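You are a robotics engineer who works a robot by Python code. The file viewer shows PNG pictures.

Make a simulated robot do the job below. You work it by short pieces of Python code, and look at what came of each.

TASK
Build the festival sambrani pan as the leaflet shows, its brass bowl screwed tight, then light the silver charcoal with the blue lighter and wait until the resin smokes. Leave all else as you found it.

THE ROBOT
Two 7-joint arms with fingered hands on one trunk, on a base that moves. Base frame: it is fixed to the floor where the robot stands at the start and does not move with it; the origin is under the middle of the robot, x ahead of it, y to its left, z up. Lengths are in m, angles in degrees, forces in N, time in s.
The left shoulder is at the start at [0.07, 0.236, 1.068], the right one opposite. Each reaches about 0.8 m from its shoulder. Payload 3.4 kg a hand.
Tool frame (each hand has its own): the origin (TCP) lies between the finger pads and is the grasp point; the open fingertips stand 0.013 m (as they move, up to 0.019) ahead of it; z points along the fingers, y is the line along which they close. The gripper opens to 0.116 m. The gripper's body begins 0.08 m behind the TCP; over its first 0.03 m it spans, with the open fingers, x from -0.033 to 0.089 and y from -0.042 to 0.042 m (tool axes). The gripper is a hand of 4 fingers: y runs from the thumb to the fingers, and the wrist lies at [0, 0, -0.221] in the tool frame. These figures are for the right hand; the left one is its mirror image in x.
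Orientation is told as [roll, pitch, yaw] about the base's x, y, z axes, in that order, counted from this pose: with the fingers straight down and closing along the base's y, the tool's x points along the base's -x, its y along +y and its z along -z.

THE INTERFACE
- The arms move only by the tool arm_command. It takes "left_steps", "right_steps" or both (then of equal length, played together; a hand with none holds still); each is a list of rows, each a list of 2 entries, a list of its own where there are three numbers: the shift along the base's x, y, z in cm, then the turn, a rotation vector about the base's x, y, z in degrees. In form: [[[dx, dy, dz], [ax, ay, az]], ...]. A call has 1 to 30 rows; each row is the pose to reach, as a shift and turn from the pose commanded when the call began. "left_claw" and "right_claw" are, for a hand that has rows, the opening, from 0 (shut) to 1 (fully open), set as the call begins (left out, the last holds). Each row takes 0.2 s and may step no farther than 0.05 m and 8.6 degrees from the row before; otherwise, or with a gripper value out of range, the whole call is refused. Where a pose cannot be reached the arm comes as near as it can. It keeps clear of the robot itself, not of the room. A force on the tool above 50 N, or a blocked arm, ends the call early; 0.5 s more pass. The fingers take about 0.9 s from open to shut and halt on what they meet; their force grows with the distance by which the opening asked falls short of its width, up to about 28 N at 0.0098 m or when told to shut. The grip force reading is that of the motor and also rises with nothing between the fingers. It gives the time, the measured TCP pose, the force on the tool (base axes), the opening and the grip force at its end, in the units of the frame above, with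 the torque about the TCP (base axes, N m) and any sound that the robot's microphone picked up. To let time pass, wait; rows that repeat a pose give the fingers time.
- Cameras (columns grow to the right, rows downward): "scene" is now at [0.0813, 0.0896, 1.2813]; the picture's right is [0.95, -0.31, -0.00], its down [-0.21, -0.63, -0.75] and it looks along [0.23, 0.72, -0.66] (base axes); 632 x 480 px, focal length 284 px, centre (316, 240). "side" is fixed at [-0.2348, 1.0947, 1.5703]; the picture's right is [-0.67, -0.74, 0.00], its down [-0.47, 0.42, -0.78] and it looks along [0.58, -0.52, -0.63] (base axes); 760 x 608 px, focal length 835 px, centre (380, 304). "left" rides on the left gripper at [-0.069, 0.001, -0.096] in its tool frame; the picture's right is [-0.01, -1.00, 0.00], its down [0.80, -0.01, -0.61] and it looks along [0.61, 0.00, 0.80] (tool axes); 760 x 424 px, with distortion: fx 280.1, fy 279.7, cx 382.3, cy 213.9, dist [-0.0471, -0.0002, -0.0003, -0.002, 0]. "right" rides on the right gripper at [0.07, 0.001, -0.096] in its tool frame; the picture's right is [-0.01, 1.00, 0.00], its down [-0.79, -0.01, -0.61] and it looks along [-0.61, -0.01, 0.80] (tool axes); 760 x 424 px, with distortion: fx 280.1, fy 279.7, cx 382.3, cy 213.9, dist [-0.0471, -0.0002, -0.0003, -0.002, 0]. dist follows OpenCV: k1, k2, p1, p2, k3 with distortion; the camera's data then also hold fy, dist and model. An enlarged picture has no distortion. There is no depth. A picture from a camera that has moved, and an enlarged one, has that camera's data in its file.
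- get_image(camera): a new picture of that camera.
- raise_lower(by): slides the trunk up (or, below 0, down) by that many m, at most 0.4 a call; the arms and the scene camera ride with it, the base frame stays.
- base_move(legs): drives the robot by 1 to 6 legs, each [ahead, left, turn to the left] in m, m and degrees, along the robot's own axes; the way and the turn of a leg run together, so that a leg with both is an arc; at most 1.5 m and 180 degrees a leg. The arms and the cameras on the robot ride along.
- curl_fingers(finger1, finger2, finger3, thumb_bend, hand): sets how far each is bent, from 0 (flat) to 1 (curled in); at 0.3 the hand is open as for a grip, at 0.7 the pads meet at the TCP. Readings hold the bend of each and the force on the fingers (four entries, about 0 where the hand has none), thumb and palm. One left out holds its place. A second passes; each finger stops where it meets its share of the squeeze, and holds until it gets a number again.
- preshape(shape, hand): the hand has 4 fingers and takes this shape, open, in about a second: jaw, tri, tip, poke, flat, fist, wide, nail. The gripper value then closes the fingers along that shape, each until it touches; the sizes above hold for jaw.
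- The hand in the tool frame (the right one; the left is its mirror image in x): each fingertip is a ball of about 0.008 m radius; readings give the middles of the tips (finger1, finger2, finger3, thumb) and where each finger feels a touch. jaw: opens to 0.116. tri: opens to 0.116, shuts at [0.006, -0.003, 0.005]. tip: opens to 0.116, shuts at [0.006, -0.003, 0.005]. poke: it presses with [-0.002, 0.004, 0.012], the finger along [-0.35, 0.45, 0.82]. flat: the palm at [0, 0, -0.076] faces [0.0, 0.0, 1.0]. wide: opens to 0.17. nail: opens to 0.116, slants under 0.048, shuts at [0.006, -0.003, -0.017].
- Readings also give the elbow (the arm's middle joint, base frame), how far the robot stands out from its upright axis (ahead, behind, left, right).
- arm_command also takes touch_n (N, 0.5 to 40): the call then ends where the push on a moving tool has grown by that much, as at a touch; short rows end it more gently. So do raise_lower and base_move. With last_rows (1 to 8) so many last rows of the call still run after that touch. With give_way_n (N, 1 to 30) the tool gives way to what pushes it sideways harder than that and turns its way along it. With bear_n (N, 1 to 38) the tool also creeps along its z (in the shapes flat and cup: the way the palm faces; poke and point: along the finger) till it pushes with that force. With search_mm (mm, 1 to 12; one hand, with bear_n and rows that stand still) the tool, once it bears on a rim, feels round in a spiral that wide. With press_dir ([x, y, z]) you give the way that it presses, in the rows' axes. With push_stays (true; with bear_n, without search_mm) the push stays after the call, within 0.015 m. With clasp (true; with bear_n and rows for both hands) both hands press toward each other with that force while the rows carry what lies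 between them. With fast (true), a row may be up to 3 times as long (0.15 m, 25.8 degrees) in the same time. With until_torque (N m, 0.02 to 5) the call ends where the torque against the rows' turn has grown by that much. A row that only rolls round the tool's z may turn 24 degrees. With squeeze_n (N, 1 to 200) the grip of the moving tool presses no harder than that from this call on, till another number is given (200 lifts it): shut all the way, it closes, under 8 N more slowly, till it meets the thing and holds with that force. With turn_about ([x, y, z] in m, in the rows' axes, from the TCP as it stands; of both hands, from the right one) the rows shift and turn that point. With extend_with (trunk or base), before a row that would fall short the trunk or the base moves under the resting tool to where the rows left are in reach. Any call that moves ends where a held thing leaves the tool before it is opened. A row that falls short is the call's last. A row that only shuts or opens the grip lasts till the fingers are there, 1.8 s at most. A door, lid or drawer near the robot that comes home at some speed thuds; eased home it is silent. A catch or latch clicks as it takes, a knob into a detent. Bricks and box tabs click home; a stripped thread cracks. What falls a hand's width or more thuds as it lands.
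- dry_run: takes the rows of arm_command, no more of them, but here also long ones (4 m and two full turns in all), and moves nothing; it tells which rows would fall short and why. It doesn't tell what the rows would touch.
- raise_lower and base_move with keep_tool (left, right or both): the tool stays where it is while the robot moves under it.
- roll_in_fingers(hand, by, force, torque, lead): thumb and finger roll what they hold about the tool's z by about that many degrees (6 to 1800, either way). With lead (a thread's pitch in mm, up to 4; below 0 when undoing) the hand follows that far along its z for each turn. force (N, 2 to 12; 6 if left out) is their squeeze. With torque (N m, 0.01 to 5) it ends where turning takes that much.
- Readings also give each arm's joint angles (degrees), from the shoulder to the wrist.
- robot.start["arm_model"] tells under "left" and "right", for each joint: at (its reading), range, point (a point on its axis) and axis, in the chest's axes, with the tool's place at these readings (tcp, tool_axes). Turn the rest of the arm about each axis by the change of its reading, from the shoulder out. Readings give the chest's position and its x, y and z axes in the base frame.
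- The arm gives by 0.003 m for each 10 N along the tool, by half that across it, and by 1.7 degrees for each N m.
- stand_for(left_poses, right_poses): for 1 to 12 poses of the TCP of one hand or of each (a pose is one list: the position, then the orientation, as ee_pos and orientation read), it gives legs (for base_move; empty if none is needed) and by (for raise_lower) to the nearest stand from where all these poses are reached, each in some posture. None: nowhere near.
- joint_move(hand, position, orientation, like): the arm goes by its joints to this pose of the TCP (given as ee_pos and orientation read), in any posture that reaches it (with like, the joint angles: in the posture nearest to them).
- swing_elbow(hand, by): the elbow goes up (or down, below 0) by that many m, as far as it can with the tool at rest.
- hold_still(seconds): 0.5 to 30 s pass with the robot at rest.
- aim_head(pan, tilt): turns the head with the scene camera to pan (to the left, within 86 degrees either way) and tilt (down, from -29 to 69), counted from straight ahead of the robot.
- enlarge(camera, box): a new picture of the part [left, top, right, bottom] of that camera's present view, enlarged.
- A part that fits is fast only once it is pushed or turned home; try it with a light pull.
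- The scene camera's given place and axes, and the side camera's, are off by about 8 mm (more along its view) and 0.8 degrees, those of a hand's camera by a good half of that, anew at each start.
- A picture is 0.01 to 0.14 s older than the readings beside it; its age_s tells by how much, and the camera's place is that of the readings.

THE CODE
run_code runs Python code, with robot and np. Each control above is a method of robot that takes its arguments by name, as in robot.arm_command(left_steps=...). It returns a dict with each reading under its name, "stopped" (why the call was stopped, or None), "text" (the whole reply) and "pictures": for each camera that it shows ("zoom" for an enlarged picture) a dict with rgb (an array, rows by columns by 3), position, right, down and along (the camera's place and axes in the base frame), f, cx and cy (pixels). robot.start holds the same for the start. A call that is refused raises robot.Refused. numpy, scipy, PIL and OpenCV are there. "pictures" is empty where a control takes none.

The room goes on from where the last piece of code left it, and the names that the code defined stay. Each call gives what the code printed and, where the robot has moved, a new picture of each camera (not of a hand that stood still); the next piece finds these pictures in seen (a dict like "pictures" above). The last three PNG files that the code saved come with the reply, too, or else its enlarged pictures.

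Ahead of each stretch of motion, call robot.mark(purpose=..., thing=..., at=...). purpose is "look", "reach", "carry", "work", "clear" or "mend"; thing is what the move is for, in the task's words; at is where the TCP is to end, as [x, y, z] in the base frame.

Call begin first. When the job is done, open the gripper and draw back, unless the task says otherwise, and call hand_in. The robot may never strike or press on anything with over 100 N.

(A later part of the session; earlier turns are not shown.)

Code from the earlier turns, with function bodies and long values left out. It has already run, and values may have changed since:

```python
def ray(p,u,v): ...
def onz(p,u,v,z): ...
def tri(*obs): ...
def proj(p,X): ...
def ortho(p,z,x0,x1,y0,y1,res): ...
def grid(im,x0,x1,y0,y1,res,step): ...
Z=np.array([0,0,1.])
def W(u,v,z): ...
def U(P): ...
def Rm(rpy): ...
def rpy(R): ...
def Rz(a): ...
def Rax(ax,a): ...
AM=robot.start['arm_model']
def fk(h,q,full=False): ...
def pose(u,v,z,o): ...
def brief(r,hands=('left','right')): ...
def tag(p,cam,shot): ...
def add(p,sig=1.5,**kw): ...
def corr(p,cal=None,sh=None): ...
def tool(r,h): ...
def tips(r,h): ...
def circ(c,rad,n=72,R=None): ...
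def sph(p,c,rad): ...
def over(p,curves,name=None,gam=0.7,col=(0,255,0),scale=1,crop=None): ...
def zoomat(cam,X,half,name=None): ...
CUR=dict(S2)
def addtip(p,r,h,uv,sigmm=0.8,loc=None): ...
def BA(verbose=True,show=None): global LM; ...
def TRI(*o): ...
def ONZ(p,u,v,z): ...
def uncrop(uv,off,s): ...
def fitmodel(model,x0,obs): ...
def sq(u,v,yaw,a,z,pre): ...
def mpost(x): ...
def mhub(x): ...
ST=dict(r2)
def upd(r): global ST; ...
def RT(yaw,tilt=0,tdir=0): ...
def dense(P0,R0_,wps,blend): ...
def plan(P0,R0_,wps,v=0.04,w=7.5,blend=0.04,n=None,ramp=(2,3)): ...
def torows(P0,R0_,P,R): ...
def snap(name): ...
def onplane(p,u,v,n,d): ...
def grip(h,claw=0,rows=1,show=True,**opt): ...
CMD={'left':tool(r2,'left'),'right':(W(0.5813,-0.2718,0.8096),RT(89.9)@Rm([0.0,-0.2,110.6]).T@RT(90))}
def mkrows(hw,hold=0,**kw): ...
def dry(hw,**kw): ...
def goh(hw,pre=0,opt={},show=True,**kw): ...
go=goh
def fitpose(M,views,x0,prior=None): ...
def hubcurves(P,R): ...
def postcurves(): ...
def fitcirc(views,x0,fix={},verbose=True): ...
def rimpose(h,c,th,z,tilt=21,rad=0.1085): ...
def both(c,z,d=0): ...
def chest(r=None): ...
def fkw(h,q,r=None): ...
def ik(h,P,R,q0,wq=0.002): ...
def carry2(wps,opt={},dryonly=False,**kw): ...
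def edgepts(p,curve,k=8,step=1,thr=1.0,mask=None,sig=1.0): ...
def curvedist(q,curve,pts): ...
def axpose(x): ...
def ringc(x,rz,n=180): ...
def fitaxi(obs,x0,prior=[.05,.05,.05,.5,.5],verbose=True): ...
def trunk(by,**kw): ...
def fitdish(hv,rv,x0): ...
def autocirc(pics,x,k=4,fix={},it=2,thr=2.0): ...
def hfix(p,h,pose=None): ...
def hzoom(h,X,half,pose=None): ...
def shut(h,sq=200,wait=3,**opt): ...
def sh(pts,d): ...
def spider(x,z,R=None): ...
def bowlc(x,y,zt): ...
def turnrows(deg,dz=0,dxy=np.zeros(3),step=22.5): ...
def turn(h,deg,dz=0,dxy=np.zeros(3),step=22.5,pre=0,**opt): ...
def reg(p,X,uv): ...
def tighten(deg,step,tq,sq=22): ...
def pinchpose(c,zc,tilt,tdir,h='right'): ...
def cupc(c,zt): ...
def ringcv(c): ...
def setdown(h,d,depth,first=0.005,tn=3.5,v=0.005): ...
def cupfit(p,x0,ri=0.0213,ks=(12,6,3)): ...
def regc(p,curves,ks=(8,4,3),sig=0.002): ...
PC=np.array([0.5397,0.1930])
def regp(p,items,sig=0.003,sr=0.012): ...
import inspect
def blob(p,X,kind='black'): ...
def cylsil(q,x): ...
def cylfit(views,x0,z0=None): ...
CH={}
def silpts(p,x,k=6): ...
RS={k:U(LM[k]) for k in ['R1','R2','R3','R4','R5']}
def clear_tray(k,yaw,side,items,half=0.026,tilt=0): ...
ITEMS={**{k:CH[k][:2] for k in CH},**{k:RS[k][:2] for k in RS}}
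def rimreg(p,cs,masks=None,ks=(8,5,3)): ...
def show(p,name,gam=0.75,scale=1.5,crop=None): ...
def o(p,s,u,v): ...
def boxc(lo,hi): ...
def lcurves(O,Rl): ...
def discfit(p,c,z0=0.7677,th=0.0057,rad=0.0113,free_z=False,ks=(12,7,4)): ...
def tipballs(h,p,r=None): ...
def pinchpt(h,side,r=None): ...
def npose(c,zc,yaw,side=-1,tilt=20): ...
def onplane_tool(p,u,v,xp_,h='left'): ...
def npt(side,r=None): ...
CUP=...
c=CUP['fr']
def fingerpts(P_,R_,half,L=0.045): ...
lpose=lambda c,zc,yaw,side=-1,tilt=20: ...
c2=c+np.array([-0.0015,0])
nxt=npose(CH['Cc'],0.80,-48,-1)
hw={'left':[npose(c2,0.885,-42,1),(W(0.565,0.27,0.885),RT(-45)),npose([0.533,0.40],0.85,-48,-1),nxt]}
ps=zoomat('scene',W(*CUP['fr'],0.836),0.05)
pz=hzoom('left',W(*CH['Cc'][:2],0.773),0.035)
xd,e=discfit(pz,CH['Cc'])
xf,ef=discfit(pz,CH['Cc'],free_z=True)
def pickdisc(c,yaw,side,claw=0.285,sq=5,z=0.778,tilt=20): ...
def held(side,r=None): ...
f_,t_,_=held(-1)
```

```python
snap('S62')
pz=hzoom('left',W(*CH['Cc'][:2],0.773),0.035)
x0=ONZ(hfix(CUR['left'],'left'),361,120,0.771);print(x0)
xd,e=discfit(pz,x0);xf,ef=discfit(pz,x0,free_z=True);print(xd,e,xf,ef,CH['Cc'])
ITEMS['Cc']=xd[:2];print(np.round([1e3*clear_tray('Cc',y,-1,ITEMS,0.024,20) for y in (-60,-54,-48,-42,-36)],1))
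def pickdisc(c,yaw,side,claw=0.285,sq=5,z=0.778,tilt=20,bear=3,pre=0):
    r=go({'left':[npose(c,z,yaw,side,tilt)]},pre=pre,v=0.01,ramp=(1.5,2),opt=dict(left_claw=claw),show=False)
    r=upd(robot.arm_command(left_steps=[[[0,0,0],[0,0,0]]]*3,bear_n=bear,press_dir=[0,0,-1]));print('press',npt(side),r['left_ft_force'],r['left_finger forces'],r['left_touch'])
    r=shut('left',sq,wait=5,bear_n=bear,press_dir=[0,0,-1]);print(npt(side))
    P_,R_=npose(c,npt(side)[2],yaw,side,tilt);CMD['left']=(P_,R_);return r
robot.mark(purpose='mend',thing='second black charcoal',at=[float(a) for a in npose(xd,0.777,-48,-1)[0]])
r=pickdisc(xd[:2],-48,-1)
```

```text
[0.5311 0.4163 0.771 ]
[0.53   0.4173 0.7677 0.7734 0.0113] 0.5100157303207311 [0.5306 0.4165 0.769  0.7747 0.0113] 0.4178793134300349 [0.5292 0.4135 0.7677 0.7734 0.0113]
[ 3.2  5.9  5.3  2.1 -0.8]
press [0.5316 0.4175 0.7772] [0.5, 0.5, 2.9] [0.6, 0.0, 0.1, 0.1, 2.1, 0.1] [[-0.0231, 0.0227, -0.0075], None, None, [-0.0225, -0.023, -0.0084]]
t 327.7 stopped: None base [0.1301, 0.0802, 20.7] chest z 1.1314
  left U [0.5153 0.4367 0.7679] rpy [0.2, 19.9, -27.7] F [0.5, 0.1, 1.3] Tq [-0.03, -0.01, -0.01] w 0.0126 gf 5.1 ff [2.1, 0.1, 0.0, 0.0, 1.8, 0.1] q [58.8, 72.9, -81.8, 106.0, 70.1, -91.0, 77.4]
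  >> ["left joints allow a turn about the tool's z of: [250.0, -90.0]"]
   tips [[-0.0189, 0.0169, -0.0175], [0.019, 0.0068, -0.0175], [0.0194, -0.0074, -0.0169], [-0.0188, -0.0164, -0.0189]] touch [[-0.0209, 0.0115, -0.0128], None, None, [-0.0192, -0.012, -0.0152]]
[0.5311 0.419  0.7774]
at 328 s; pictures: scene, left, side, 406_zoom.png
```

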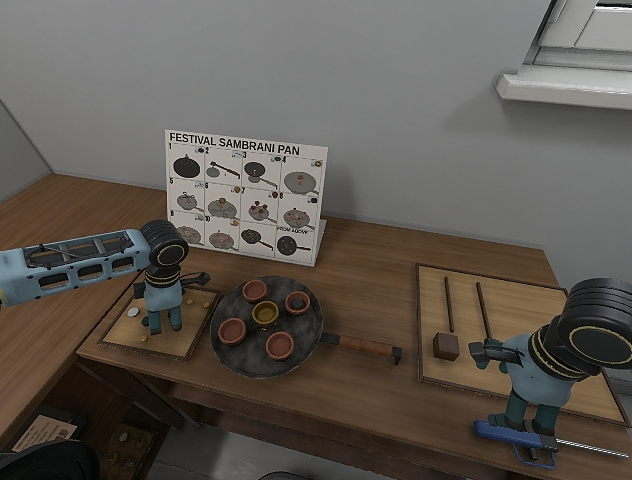

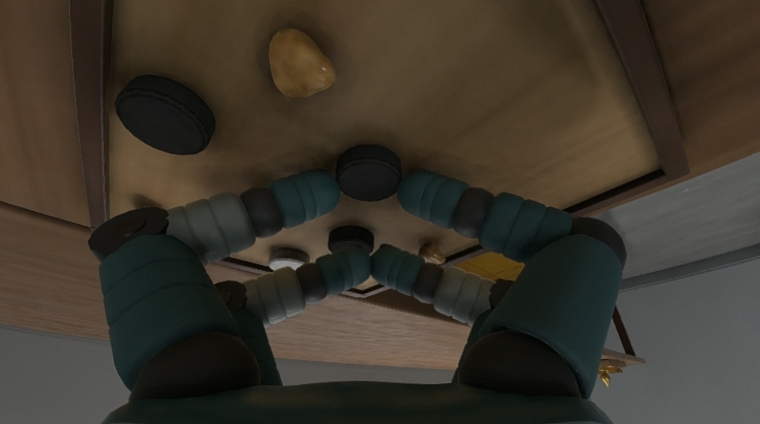

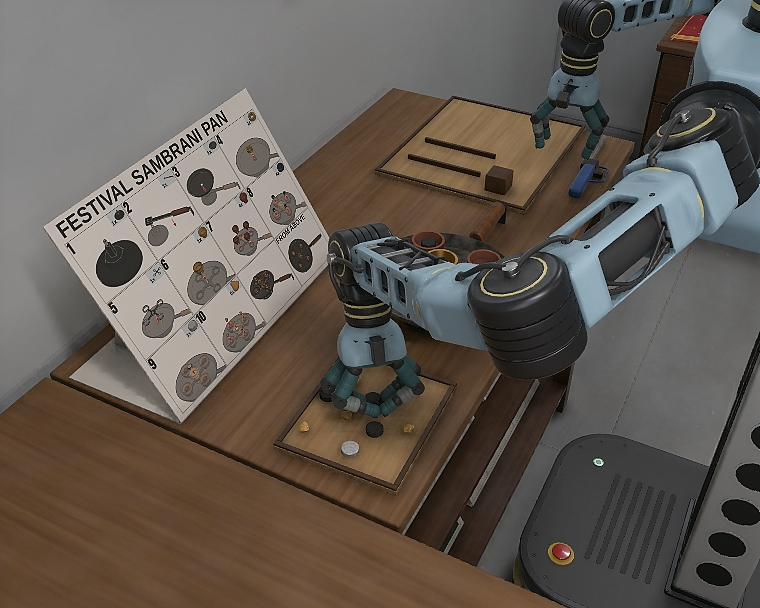

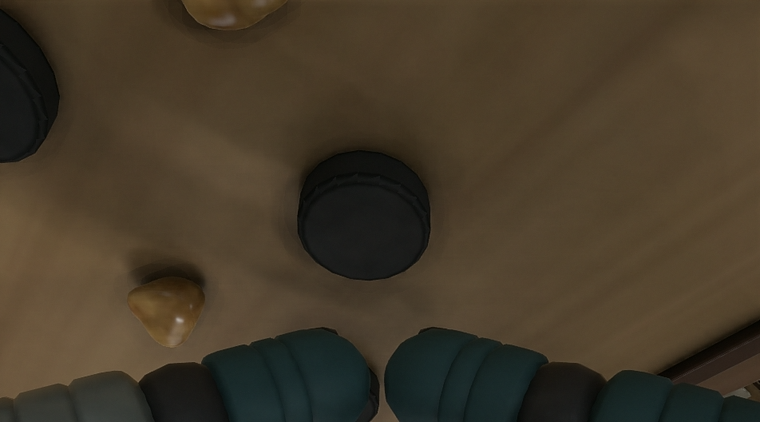

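```python
snap('S63')
pz=hzoom('left',W(*xd[:2],0.773),0.025)
x0=ONZ(hfix(CUR['left'],'left'),369,172,0.771);print(x0)
x1,e=discfit(pz,x0);xf,ef=discfit(pz,x0,free_z=True);print(x1,e,xf,ef,xd)
over(pz,[circ(W(*xf[:2],z),0.0113) for z in xf[2:4]]+tipballs('left',pz),'z1.png',gam=0.55,scale=1.5)
P_,R_=CMD['left'];print([U(P_+R_@np.array(t)) for t in ST['left_fingertips']])
p2=zoomat('side',W(*xd[:2],0.773),0.035);show(p2,'z2.png',gam=0.6,scale=1.1)
p3=zoomat('scene',W(*xd[:2],0.773),0.05);show(p3,'z3.png',gam=0.6,scale=1.3)
```

```text
[0.5319 0.4155 0.771 ]
[0.5307 0.4169 0.7677 0.7734 0.0113] 0.915563390914059 [0.5312 0.4163 0.7685 0.7742 0.0113] 0.5027688517645856 [0.53   0.4173 0.7677 0.7734 0.0113]
[array([0.5426, 0.4285, 0.7779]), array([0.5113, 0.4482, 0.7909]), array([0.5004, 0.4391, 0.7905]), array([0.5182, 0.4059, 0.7793])]
at 328 s; pictures: z1.png, z2.png, z3.png
```

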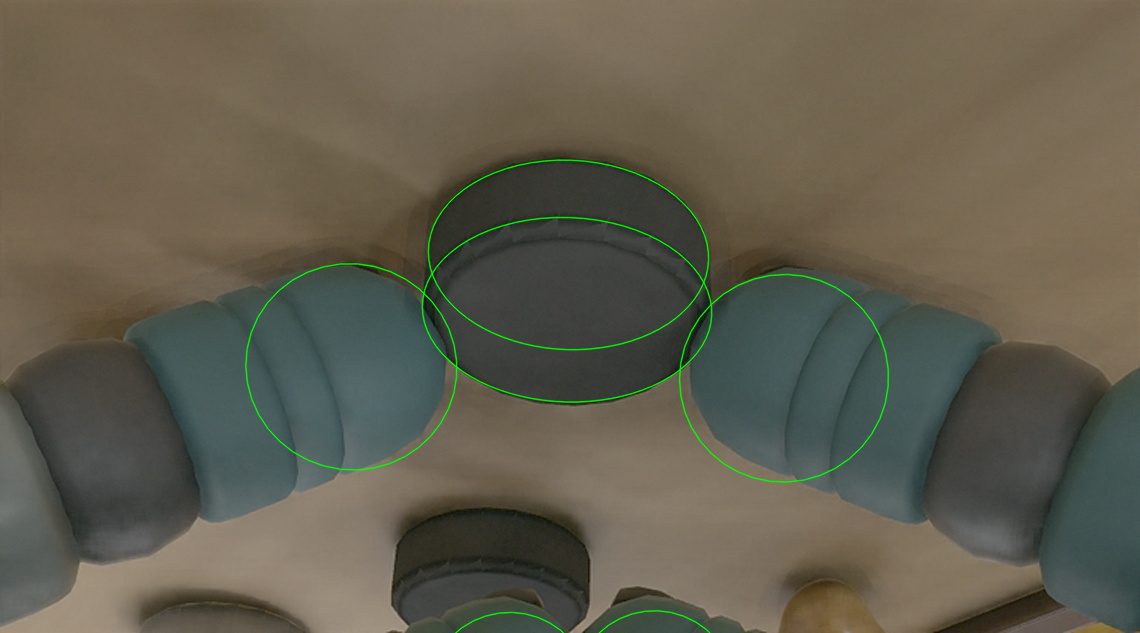

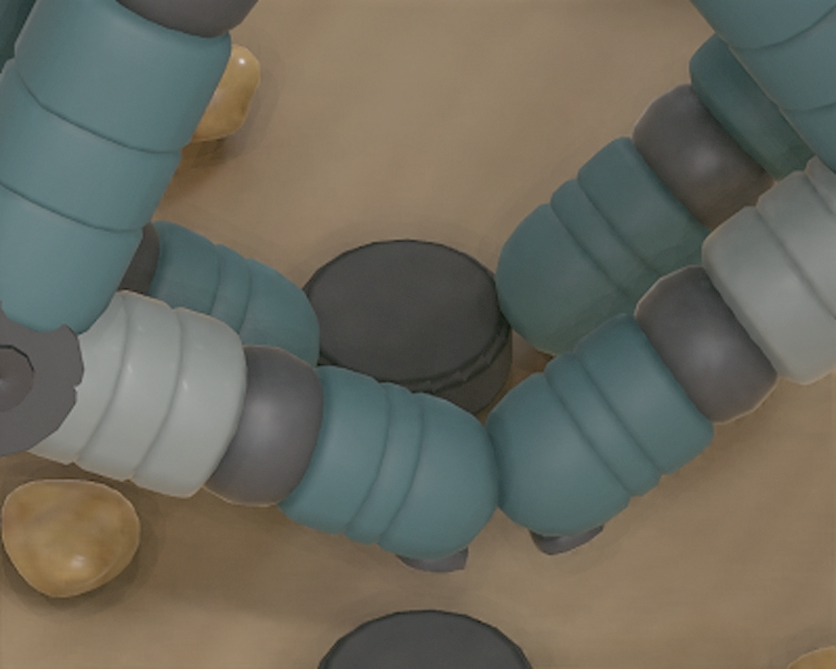

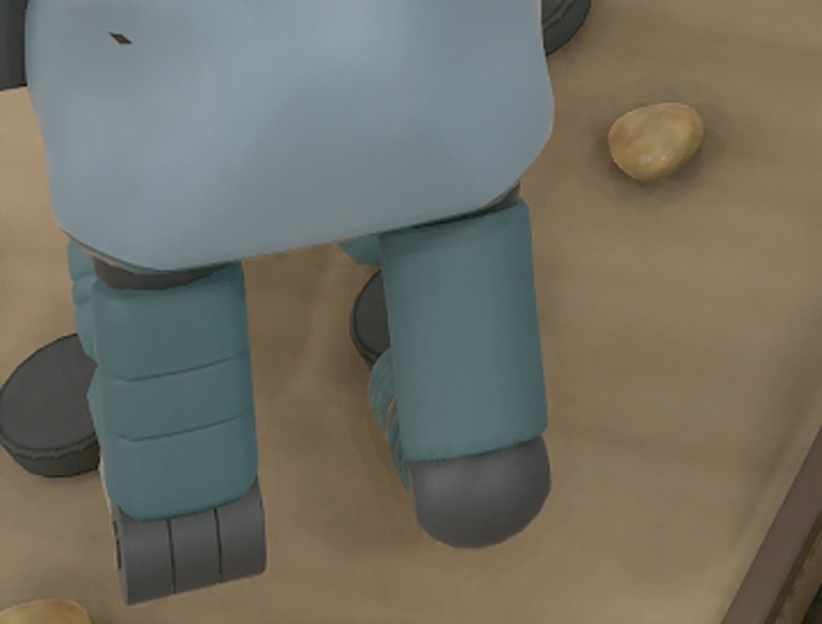

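```python
robot.mark(purpose='carry',thing='second black charcoal to a clay cup',at=[float(a) for a in npose(CUP['nl'],0.852,-51,-1)[0]])
r=go({'left':[(CMD['left'][0]+0.025*Z,None)]},v=0.008,ramp=(1.5,1))
```

```text
t 329.0 stopped: None base [0.1301, 0.0803, 20.7] chest z 1.1314
  left U [0.5149 0.4365 0.7916] rpy [0.3, 20.0, -27.7] F [0.8, -0.2, 0.0] Tq [0.02, 0.0, 0.03] w 0.0115 gf 3.0 ff [1.8, 0.0, 0.0, 0.0, 1.8, 0.0] q [60.4, 74.6, -80.0, 108.6, 71.8, -94.3, 77.3]
  >> ["left joints allow a turn about the tool's z of: [250.0, -90.0]"]
   off mm [ 0.7  1.7 -1.3] deg [ 0.2 -0.2 -0.3] tips [[-0.0189, 0.0169, -0.0175], [0.019, 0.0068, -0.0175], [0.0186, -0.0071, -0.0173], [-0.0194, -0.0168, -0.0169]] touch [[-0.0199, 0.0109, -0.0148], None, None, [-0.0193, -0.0109, -0.0146]]
at 329 s; pictures: scene, left, side
```

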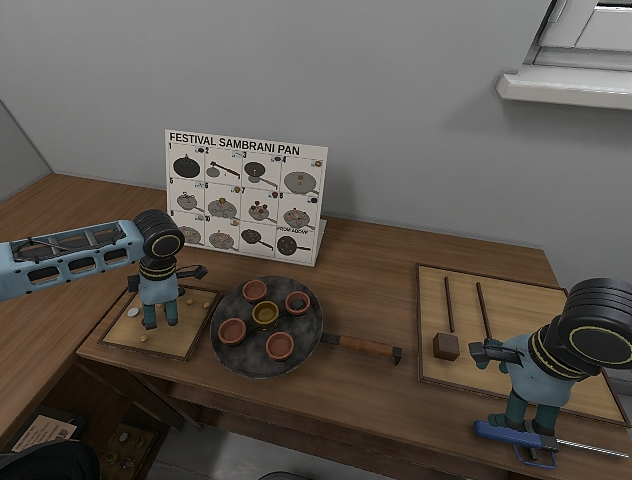

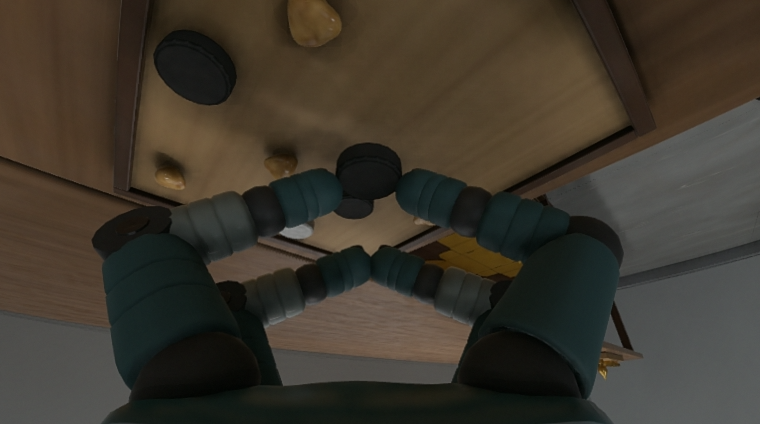

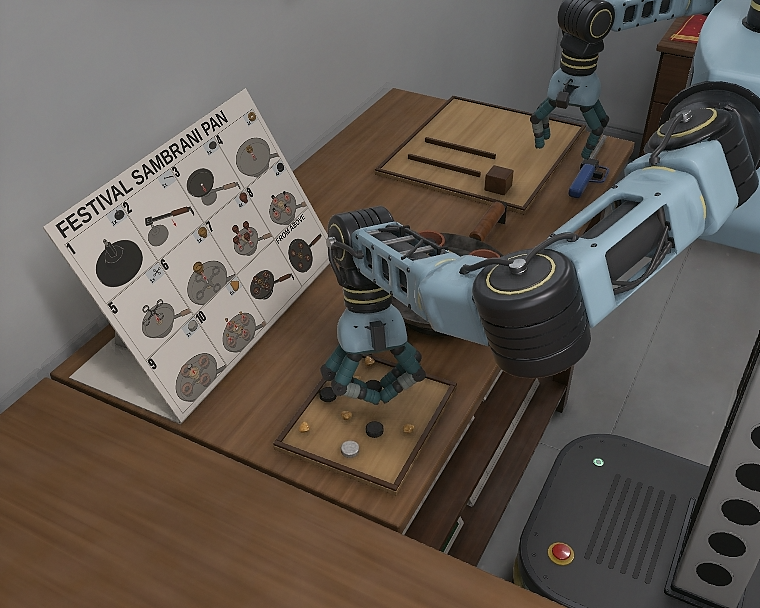

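```python
c=CUP['nl']+np.array([-0.001,-0.0012])
hw={'left':[npose([0.525,0.405],0.868,-48,-1),npose([0.505,0.31],0.885,-50,-1),npose(c,0.88,-51,-1),npose(c,0.856,-51,-1)]}
r=go(hw,v=0.03,blend=0.03,ramp=(3,4))
```

```text
t 330.4 stopped: stopped in row 6 (left hand): the held thing left the tool; the commanded pose is now the measured one base [0.1301, 0.0802, 20.7] chest z 1.1304
  left U [0.5094 0.417  0.8476] rpy [0.2, 19.8, -27.6] F [-0.5, 0.0, 0.0] Tq [0.01, 0.01, 0.01] w 0.001 gf 0.0 ff [0.0, 0.1, 0.0, 0.1, 0.0, 0.0] q [63.9, 76.4, -74.8, 115.5, 76.6, -102.8, 80.4]
  >> ["left joints allow a turn about the tool's z of: [250.0, -90.0]", 'stopped in row 6 (left hand): the held thing left the tool; the commanded pose is now the measured one']
   off mm [ 29.6 155.1   1.1] deg [-0.  -0.3  2.9] tips [[-0.019, 0.0105, -0.0172], [0.019, 0.0053, -0.0161], [0.019, -0.0058, -0.0165], [-0.0189, -0.0102, -0.0171]] touch None
at 330 s; pictures: scene, left, side
```

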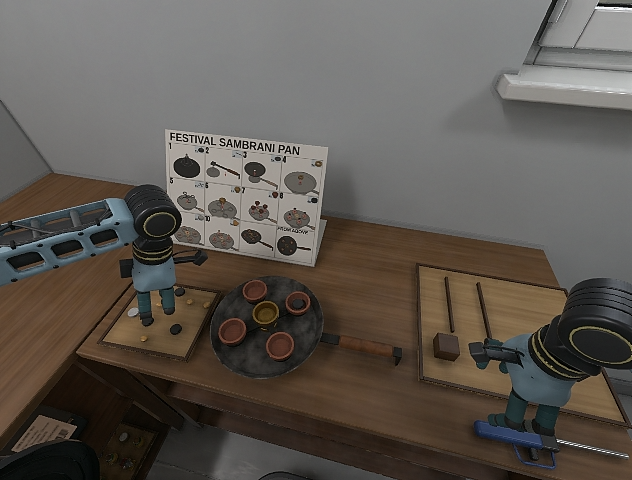

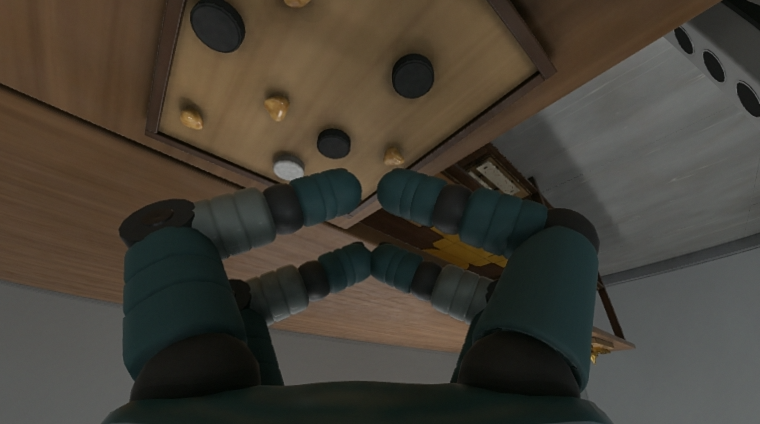

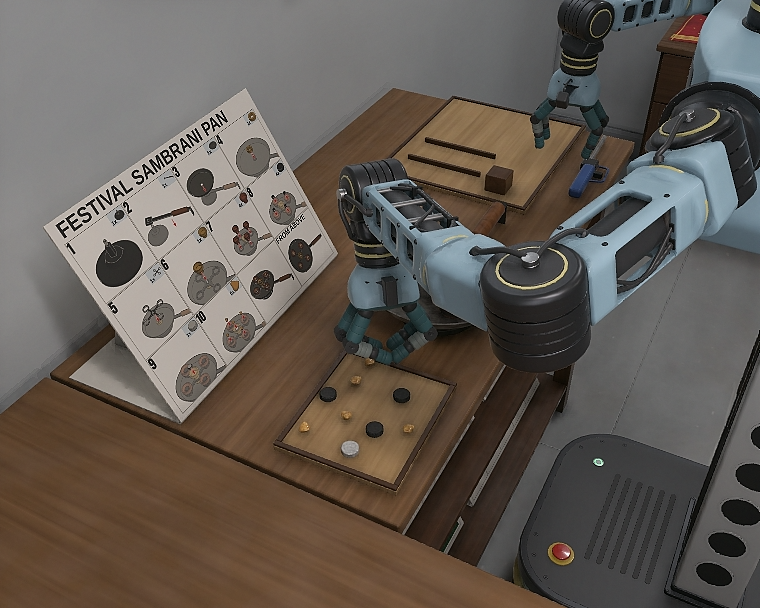

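```python
snap('S64')
pl=hfix(CUR['left'],'left')
for nm,uv,xx in [('jaw f1 DIP',(459,180),-0.019),('jaw f1 PIP',(545,226),-0.019),('jaw th DIP',(277,181),-0.019),('jaw th PIP',(187,222),-0.019),('far DIP',(444,252),0.019)]: print(nm,onplane_tool(pl,*uv,xx))
pa=zoomat('side',W(0.53,0.435,0.772),0.08);pb=zoomat('scene',W(0.52,0.42,0.772),0.085)
x0=ONZ(CUR['side'],401,396,0.771);x=np.array([x0[0],x0[1],0.7677,0.7734,0.0113])
for kk in (12,8,5): x,e=cylfit([(p,silpts(p,x,kk)) for p in (pa,pb)],x)
print(x,e);CH['Cc']=x;ITEMS['Cc']=x[:2]
cv_=[circ(W(x[0],x[1],z),x[4]) for k,x in CH.items() if k!='Cb' for z in x[2:4]]+[W(*RS[k])[None] for k in RS]
over(pa,cv_,'z1.png');over(pb,cv_,'z2.png')
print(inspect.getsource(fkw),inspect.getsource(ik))
```

```text
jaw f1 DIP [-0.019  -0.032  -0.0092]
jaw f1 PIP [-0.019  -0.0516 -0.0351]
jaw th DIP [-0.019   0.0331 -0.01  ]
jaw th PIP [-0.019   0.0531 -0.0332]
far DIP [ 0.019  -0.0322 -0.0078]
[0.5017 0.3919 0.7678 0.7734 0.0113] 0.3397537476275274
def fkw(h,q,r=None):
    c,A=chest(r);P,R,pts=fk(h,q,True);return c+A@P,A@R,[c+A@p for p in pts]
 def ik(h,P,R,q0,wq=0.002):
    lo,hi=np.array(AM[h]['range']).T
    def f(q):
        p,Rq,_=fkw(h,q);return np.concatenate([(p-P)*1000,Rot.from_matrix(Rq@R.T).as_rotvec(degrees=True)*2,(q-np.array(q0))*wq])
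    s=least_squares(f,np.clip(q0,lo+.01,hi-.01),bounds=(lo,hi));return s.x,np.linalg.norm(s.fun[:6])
at 330 s; pictures: z1.png, z2.png
```

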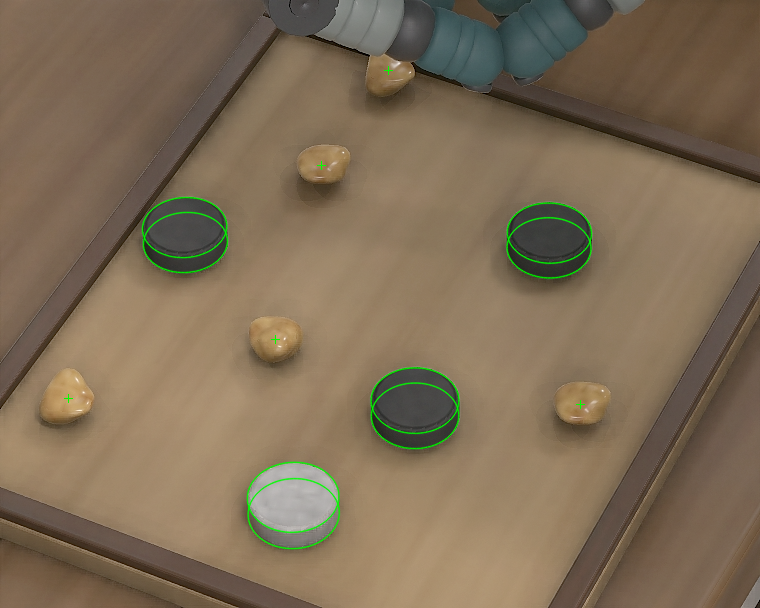

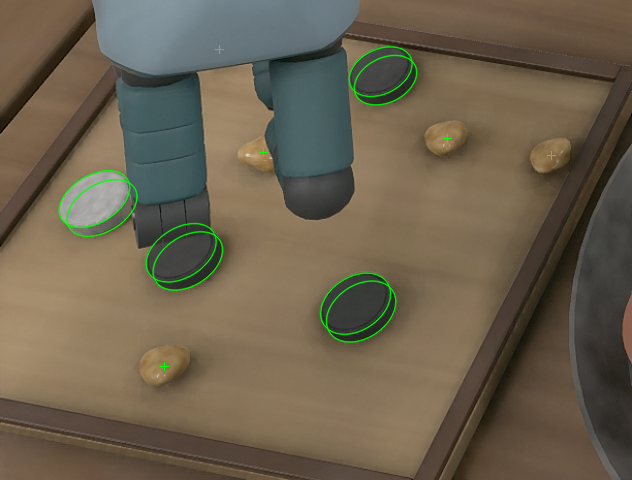

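```python
P_,R_=CMD['left'];cb_=P_+R_@np.array([0.04,0,-0.12])
def tb(lo,hi): return [P_+c@R_.T for c in boxc(lo,hi)]
p2=zoomat('side',cb_,0.07);p3=zoomat('scene',cb_,0.07)
cv_=tb((0.03,-0.011,-0.14),(0.055,0.011,-0.11))+tb((-0.033,-0.042,-0.123),(0.033,0.042,-0.076))
over(p2,cv_,'z1.png',scale=1.2);over(p3,cv_,'z2.png',scale=1.5)
```

```text
at 330 s; pictures: z1.png, z2.png
```

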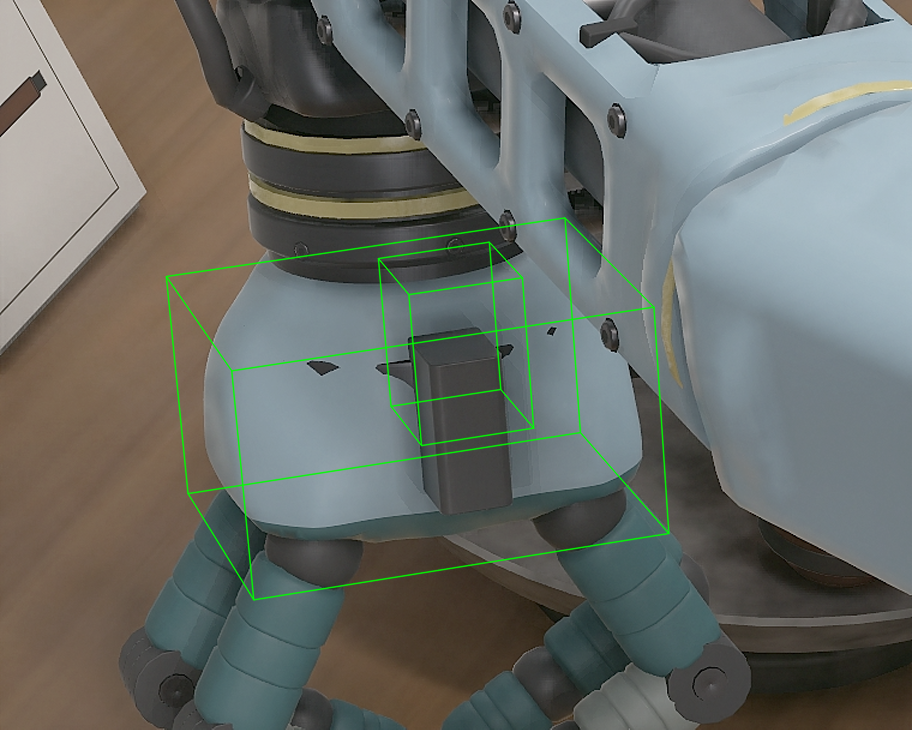

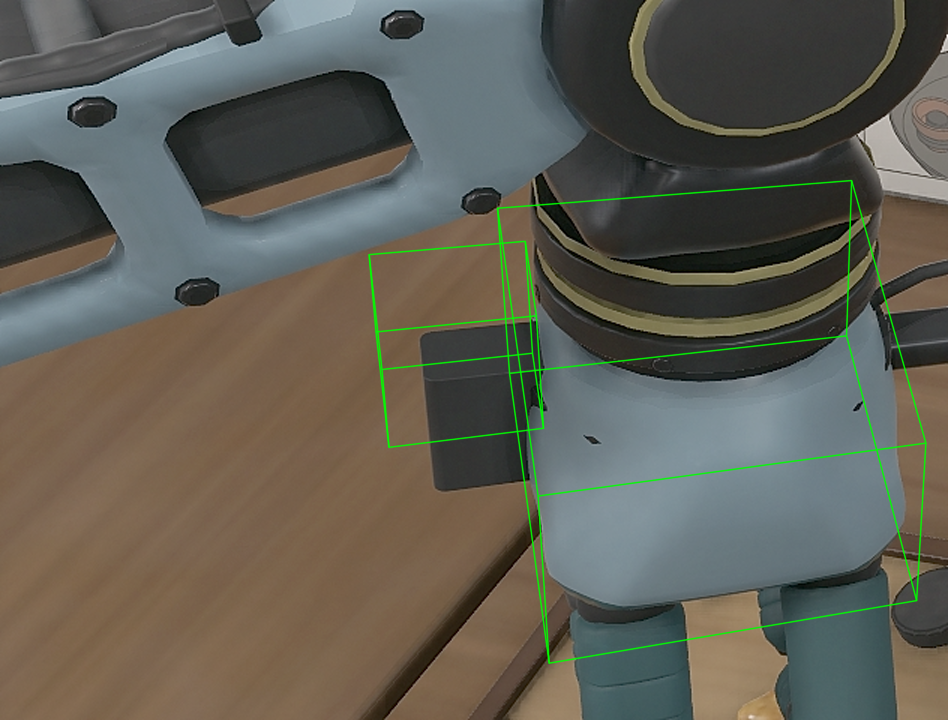

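```python
def jpose(c,zc,tdir,tilt=60):
    R=RT(tdir,tilt,tdir);return W(c[0],c[1],zc)-R@np.array([0.019,0,0.0045]),R
def handpts(P_,R_,half,half2=None,hand='left'):
    out=[];sg=1 if hand=='left' else -1
    for sx,hf in ((1,half),(-1,half if half2 is None else half2)):
        k=(hf-0.025)
        J=[(hf,0.0045,0.008),(0.0325+0.78*k,-0.0095-0.08*k,0.0086),(0.052+0.45*k,-0.034-0.2*k,0.0088),(0.052+0.45*k,-0.034-0.2*k,0.0125),(0.028,-0.076,0.0115)]
        for sy in (-1,1):
            for a,b in zip(J[:-1],J[1:]):
                for s in np.linspace(0,1,6):
                    y,z,rr=(1-s)*np.array(a)+s*np.array(b);out.append([sg*sx*0.019,sy*y,z,rr])
    for x in (-0.025,0,0.025):
        for y in (-0.033,-0.016,0,0.016,0.033):
            for z in (-0.084,-0.1,-0.115): out.append([x,y,z,0.009])
    for z in (-0.1,-0.11,-0.12): out.append([sg*0.044,0,z,0.008])
    out+=[[-sg*0.072,0,-0.1,0.02],[-sg*0.045,0,-0.115,0.01]]+[[0,0,z,0.034] for z in (-0.14,-0.17)]+[[0,0,-0.221,0.05]]
    out=np.array(out);return np.c_[np.array([U(P_+R_@p) for p in out[:,:3]]),out[:,3]]
def cyld(F,c,r,top): return (np.hypot(np.maximum(np.linalg.norm(F[:,:2]-c[:2],axis=1)-r,0),np.maximum(F[:,2]-top,0))-F[:,3]).min()
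def ringd(F,c,r0,r1,top):
    rr=np.linalg.norm(F[:,:2]-c[:2],axis=1);return (np.hypot(np.maximum(np.maximum(rr-r1,r0-rr),0),np.maximum(F[:,2]-top,0))-F[:,3]).min()
def clear_tray(k,tdir,items,half=0.025,tilt=60,zc=0.7748):
    d=1;c=items[k]
    for hf in (half,0.0195 if k[0]=='C' else 0.015):
        F=handpts(*jpose(c,zc,tdir,tilt),hf)
        for j,o_ in items.items():
            if j!=k: d=min(d,cyld(F,o_,*((0.0116,0.7745) if j[0]=='C' else (0.008,0.779))))
        cs=np.array([(0.4375,0.536),(0.446,0.3355),(0.617,0.343),(0.607,0.542)])
        for a,b in zip(cs,np.roll(cs,-1,0)):
            t=(b-a)/np.linalg.norm(b-a);n=np.array([-t[1],t[0]]);s=(F[:,:2]-a)@n;al=(F[:,:2]-a)@t
            dr=np.hypot(np.maximum(np.abs(s-0.003)-0.004,0),np.maximum(np.maximum(-al,al-np.linalg.norm(b-a)),0));d=min(d,(np.hypot(dr,np.maximum(F[:,2]-0.7695,0))-F[:,3]).min())
        d=min(d,cyld(F,np.array(PC),0.111,0.824))
    return d
CUP['bw']=np.array([0.5399,0.1931]);TOP={k:0.8425 for k in CUP};TOP['bw']=0.8535
def clear_pan(k,tdir,zc,half,tilt=60,filled=()):
    F=handpts(*jpose(CUP[k],zc,tdir,tilt),half)
    own=ringd(F,CUP[k],0.0213,0.025,TOP[k]);oth=min([ringd(F,CUP[j],0.0213,0.025,TOP[j]) for j in CUP if j!=k]+[cyld(F,CUP[j],0.009,TOP[j]+0.008) for j in filled if j!=k])
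    return own,oth
tds=np.arange(-130,31,10);print('  ',tds)
for k in ('Cc','Ca','Cd','Cs'): print(k,np.round([1e3*clear_tray(k,t,ITEMS) for t in tds]).astype(int))
for k in ('nl','fl','nr','bw','fr'): print(k,np.round([1e3*clear_pan(k,t,TOP[k]+0.008,0.023)[1] for t in tds]).astype(int),round(1e3*clear_pan(k,0,TOP[k]+0.008,0.023)[0],1))
print(AM['left']['range'])
```

```text
[-130 -120 -110 -100  -90  -80  -70  -60  -50  -40  -30  -20  -10    0
   10   20   30]
Cc [ 3  2  2  3  8 10  7  8  8  7  7  7  2  2  2  5  8]
Ca [-3 -5 -6 -3  1  4  1 -2 -6 -6 -4 -2  0  2  5  7  7]
Cd [-3 -3 -3 -3 -3 -3 -3 -3 -3 -3 -2 -3 -5 -5 -3 -1 -3]
Cs [ 1  2  4  6  9  7  5  3  1  0 -1 -2 -2 -3 -2 -2 -1]
nl [10 14 16 19 23 26 28 30 34 31 28 26 23 20 17 14 10] 0.0
fl [30 28 26 23 19 16 13 10  5  1 -1 -1  0  2  4  9 14] 0.0
nr [15 10  5  3  0 -1 -1  1  4 10 14 16 19 23 26 28 30] 0.0
bw [19 19 19 20 20 19 19 19 19 19 19 19 20 21 19 19 19] 0.0
fr [ 1 -1 -1  0  3  5 10 15 17 15  9  5  2  0 -1 -1  1] 0.0
[[-66.0, 170.0], [-23.0, 147.0], [-147.0, 147.0], [2.0, 144.0], [-164.0, 164.0], [-115.0, 115.0], [-172.0, 172.0]]
at 330 s; pictures: none, as the robot has not moved
```

```python
q_=ST['left_joint angles']
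def ikt(h,pose,q0=None):
    q,e=ik(h,*pose,q0 if q0 is not None else ST[h+'_joint angles']);return np.round(q).astype(int),round(e,1)
for k,t in (('Cc',-60),('Cc',-40),('Ca',-80),('Ca',20),('Cd',20),('Cd',-30),('Cs',-90)): print(k,t,*ikt('left',jpose(ITEMS[k],0.776,t)))
for k,t in (('nl',-60),('fl',-80),('nr',-110),('nr',-100),('nr',-90),('nr',-50),('nr',-40),('bw',-80),('fr',-50)): print(k,t,*ikt('left',jpose(CUP[k],0.852,t)))
cc=ITEMS['Cc']
hw={'left':[jpose([cc[0]-0.005,cc[1]+0.01],0.84,-58,45),jpose(cc,0.80,-60)]}
dry(hw)
a,_=mkrows({'left':[jpose(cc,0.88,-70),jpose(CUP['nr'],0.885,-110),jpose(CUP['nr'],0.852,-110)]});print(robot.dry_run(**a)['text'][:600])
```

```text
Cc -60 [ 111  108 -147  101  152  -49  -21] 0.0
Cc -40 [ 34 104 -92 114  35  30 114] 0.0
Ca -80 [ 36  84 -76  68 162 -79 -39] 0.0
Ca 20 [ 103  127 -147  134  -13  -33  172] 14.9
Cd 20 [ 111  102 -147  127    6  -39  172] 30.3
Cd -30 [ 40  95 -87 103  34  22 126] 0.0
Cs -90 [  31   63  -39   36  127 -107  -39] 0.0
nl -60 [ 103  111 -135  135  124  -29   15] 0.0
fl -80 [ 34  75 -54 104 137 -52   5] 0.0
nr -110 [ 34  65 -53 113 125 -68   5] 0.0
nr -100 [ 35  73 -58 119 128 -55   7] 0.0
nr -90 [ 38  80 -66 126 130 -41   9] 0.0
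nr -50 [ 101   88 -147  144  -25   -9  172] 11.9
nr -40 [-32  80 -19 144 -32 -14 172] 23.0
bw -80 [ 41  82 -67 119 137 -39   6] 0.0
fr -50 [ 30  73 -60 132  42 -21 110] 0.0
13 rows: ['every row is in reach'] []
every row is in reach
left fingertips at the last pose, as now bent (base frame): [[0.416, 0.308, 0.896], [0.412, 0.326, 0.863], [0.4, 0.326, 0.863], [0.396, 0.308, 0.896]]
at 330 s; pictures: scene, side
```

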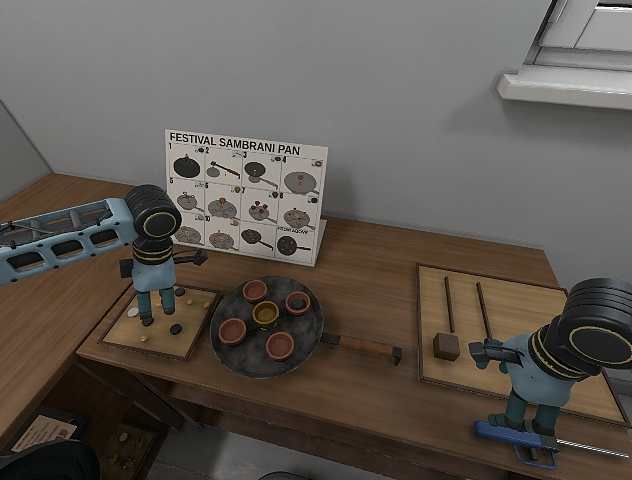

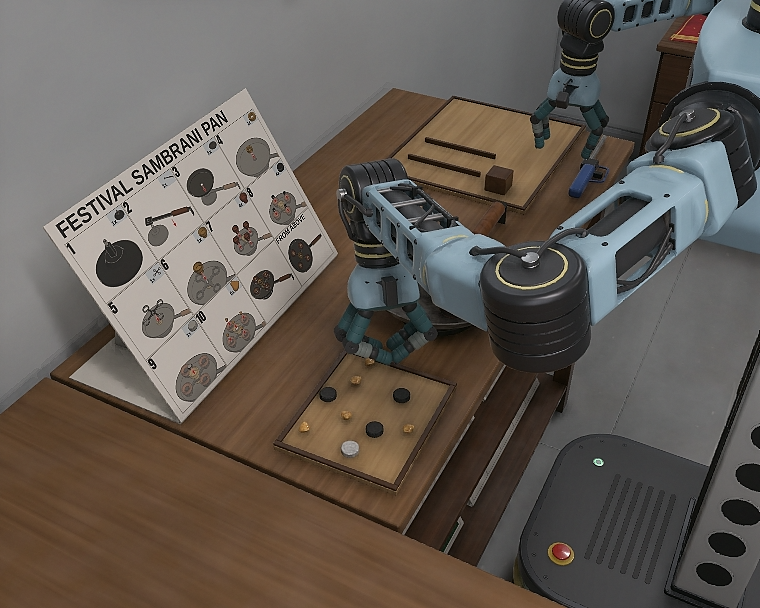

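```python
hw={'left':[jpose([cc[0],cc[1]+0.005],0.83,-72,45),jpose(cc,0.797,-80)]}
dry(hw)
robot.mark(purpose='mend',thing='second black charcoal',at=[float(a) for a in jpose(cc,0.776,-80)[0]])
r=upd(robot.preshape(shape='jaw',hand='left'))
r=go(hw,opt=dict(left_claw=0.29))
```

```text
14 rows: ['every row is in reach'] []
t 335.4 stopped: None base [0.1301, 0.0802, 20.7] chest z 1.131
  left U [0.502  0.3852 0.8173] rpy [0.3, -60.3, -59.6] F [0.6, 0.8, -0.2] Tq [0.01, -0.01, 0.0] w 0.0328 gf 0.1 ff [0.0, 0.1, 0.1, 0.0, 0.0, 0.0] q [60.9, 92.3, -100.0, 91.6, 161.0, -64.9, -32.6]
  >> ["left joints allow a turn about the tool's z of: [140.0, -200.0]"]
   off mm [-0.6 -1.2  1.6] deg [-0.3 -0.2  0.2] tips [[-0.0187, 0.0248, 0.0044], [0.0191, 0.0247, 0.0047], [0.0196, -0.0246, 0.0046], [-0.0191, -0.0258, 0.0049]] touch None
at 335 s; pictures: scene, left, side
```

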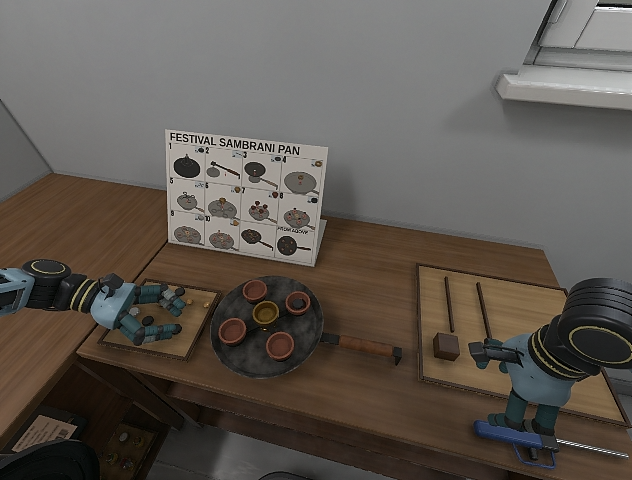

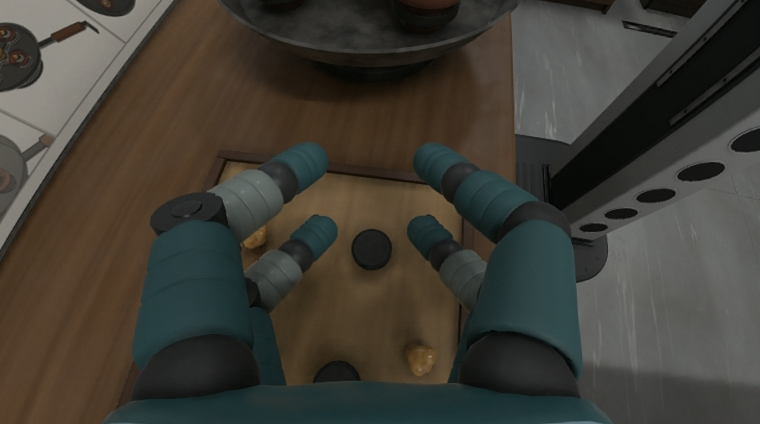

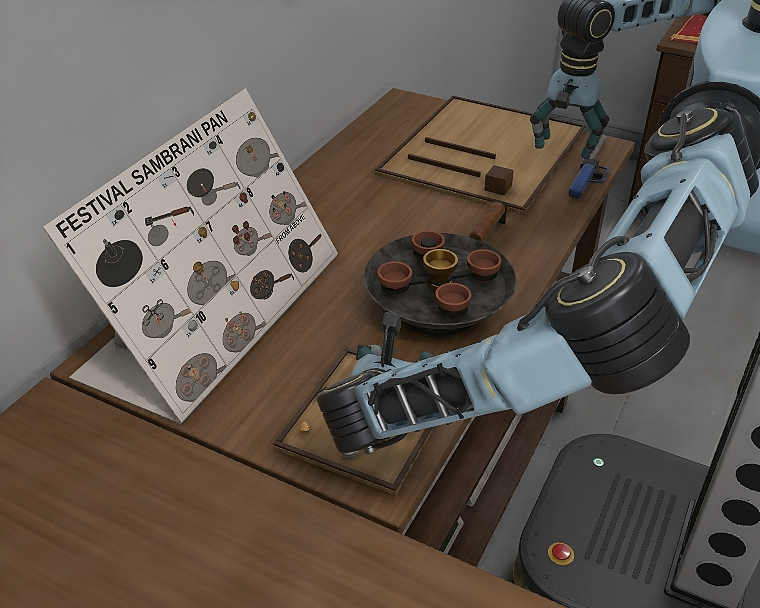

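```python
snap('S65')
def seedisc(c,name='z1.png'):
    pz=hzoom('left',W(c[0],c[1],0.773),0.03)
    xd,e=discfit(pz,c);xf,ef=discfit(pz,c,free_z=True);print('disc',xd[:2],round(e,2),xf[:3],round(ef,2),'expected',c[:2])
    over(pz,[circ(W(*xf[:2],z),0.0113) for z in xf[2:4]]+tipballs('left',pz),name,gam=0.6);return (xd[:2]+xf[:2])/2
def jpt(r=None):
    P_,R_=tool(r or ST,'left');return U(P_+R_@np.array([0.019,0,0.0045]))
cc=seedisc(cc)
dry({'left':[jpose(cc,0.774,-80)]})
r=go({'left':[jpose(cc,0.7785,-80)]},v=0.01,show=False)
r=go({'left':[jpose(cc,0.772,-80)]},v=0.003,ramp=(1,1),opt=dict(touch_n=2));print(jpt())
```

```text
disc [0.5024 0.3926] 0.45 [0.5025 0.3924 0.7672] 0.41 expected [0.5017 0.3919]
2 rows: ['every row is in reach'] []
t 337.7 stopped: stopped in row 3 (left hand): the force on the tool changed by as much as was asked; the commanded pose now lies on the row's line, as far along as the tool got base [0.1301, 0.0803, 20.7] chest z 1.1309
  left U [0.5021 0.386  0.7949] rpy [0.3, -60.2, -59.6] F [-0.7, -0.9, 0.1] Tq [0.03, -0.01, -0.02] w 0.0331 gf 0.2 ff [0.0, 0.1, 0.1, 0.0, 0.1, 0.0] q [58.9, 89.3, -101.2, 88.3, 163.1, -64.3, -36.0]
  >> ["left joints allow a turn about the tool's z of: [130.0, -200.0]", "stopped in row 3 (left hand): the force on the tool changed by as much as was asked; the commanded pose now lies on the row's line, as far along as the tool got"]
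   off mm [-1.3 -1.   4.2] deg [-0.2 -0.2  0.2] tips [[-0.0187, 0.0248, 0.0044], [0.0191, 0.0247, 0.0047], [0.0196, -0.0246, 0.0046], [-0.0191, -0.0258, 0.0049]] touch None
[0.5012 0.3915 0.7762]
at 338 s; pictures: scene, left, side, z1.png
```

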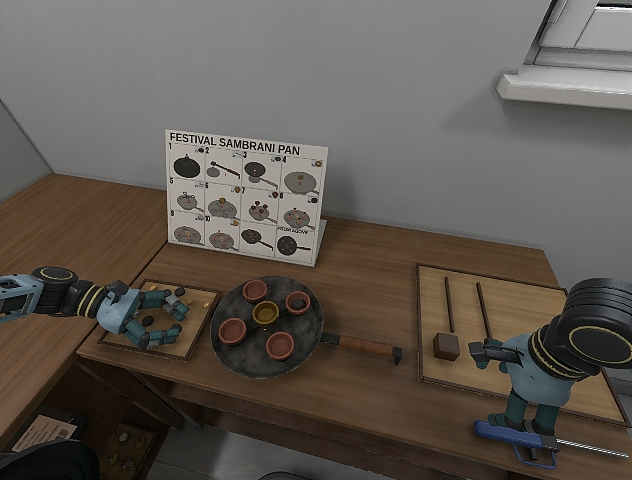

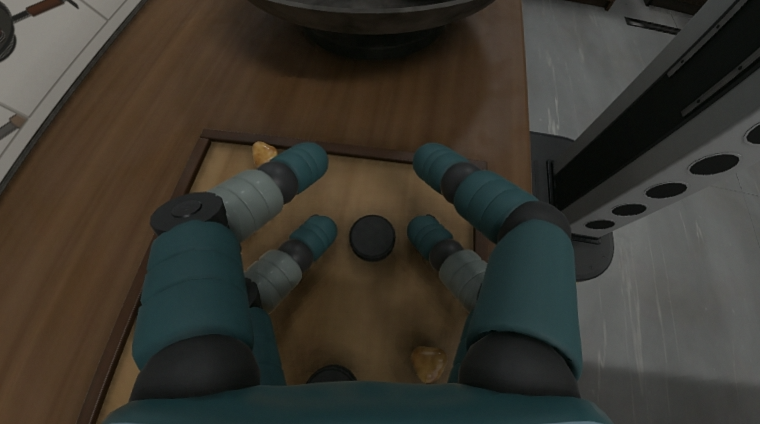

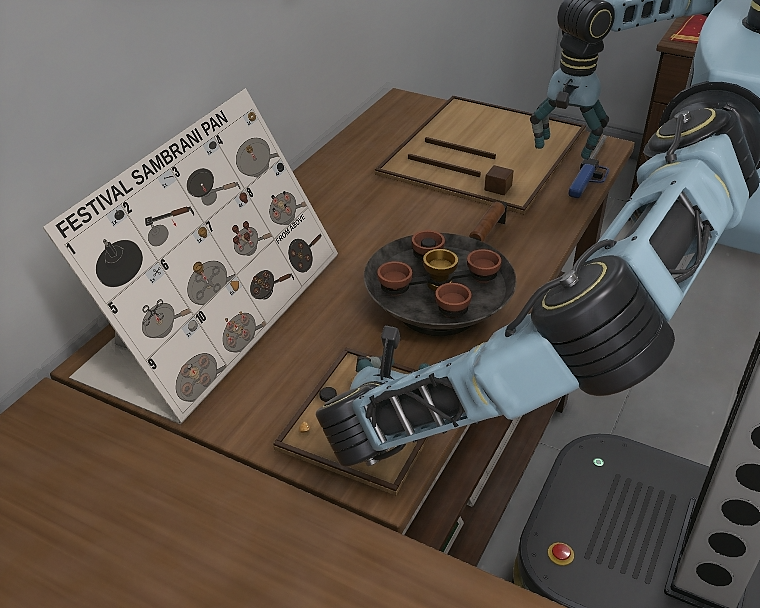

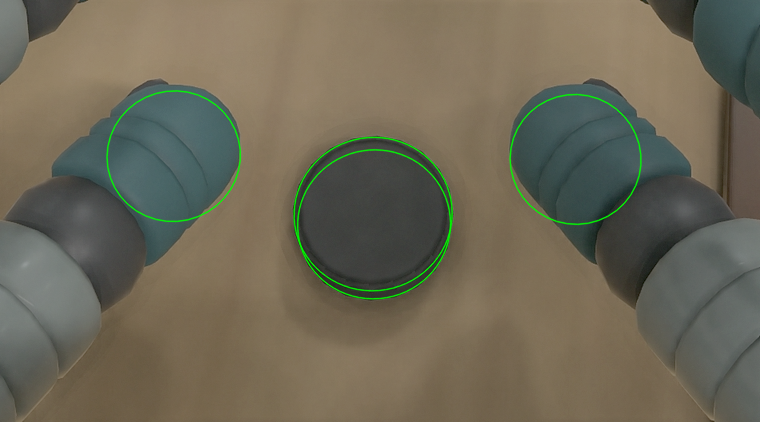

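```python
r=shut('left',3,wait=6,bear_n=2,press_dir=[0,0,-1]);print(jpt());CMD['left']=jpose(cc,jpt()[2],-80)
```

```text
t 340.2 stopped: None base [0.1301, 0.0803, 20.7] chest z 1.131
  left U [0.5032 0.3867 0.7962] rpy [0.2, -60.2, -59.5] F [-1.3, 0.3, 1.1] Tq [-0.02, 0.03, -0.01] w 0.0031 gf 3.3 ff [0.1, 3.4, 5.0, 0.1, 0.0, 0.0] q [58.9, 89.3, -101.2, 88.2, 163.1, -64.4, -36.0]
  >> ["left joints allow a turn about the tool's z of: [130.0, -200.0]"]
   tips [[-0.0185, 0.0061, 0.0046], [0.0188, 0.0176, 0.0049], [0.0191, -0.0155, 0.0047], [-0.0191, -0.0065, 0.0048]] touch [None, [0.0207, 0.0119, 0.0044], [0.0202, -0.0119, 0.0079], None]
[0.5023 0.3921 0.7775]
at 340 s; pictures: scene, left, side
```

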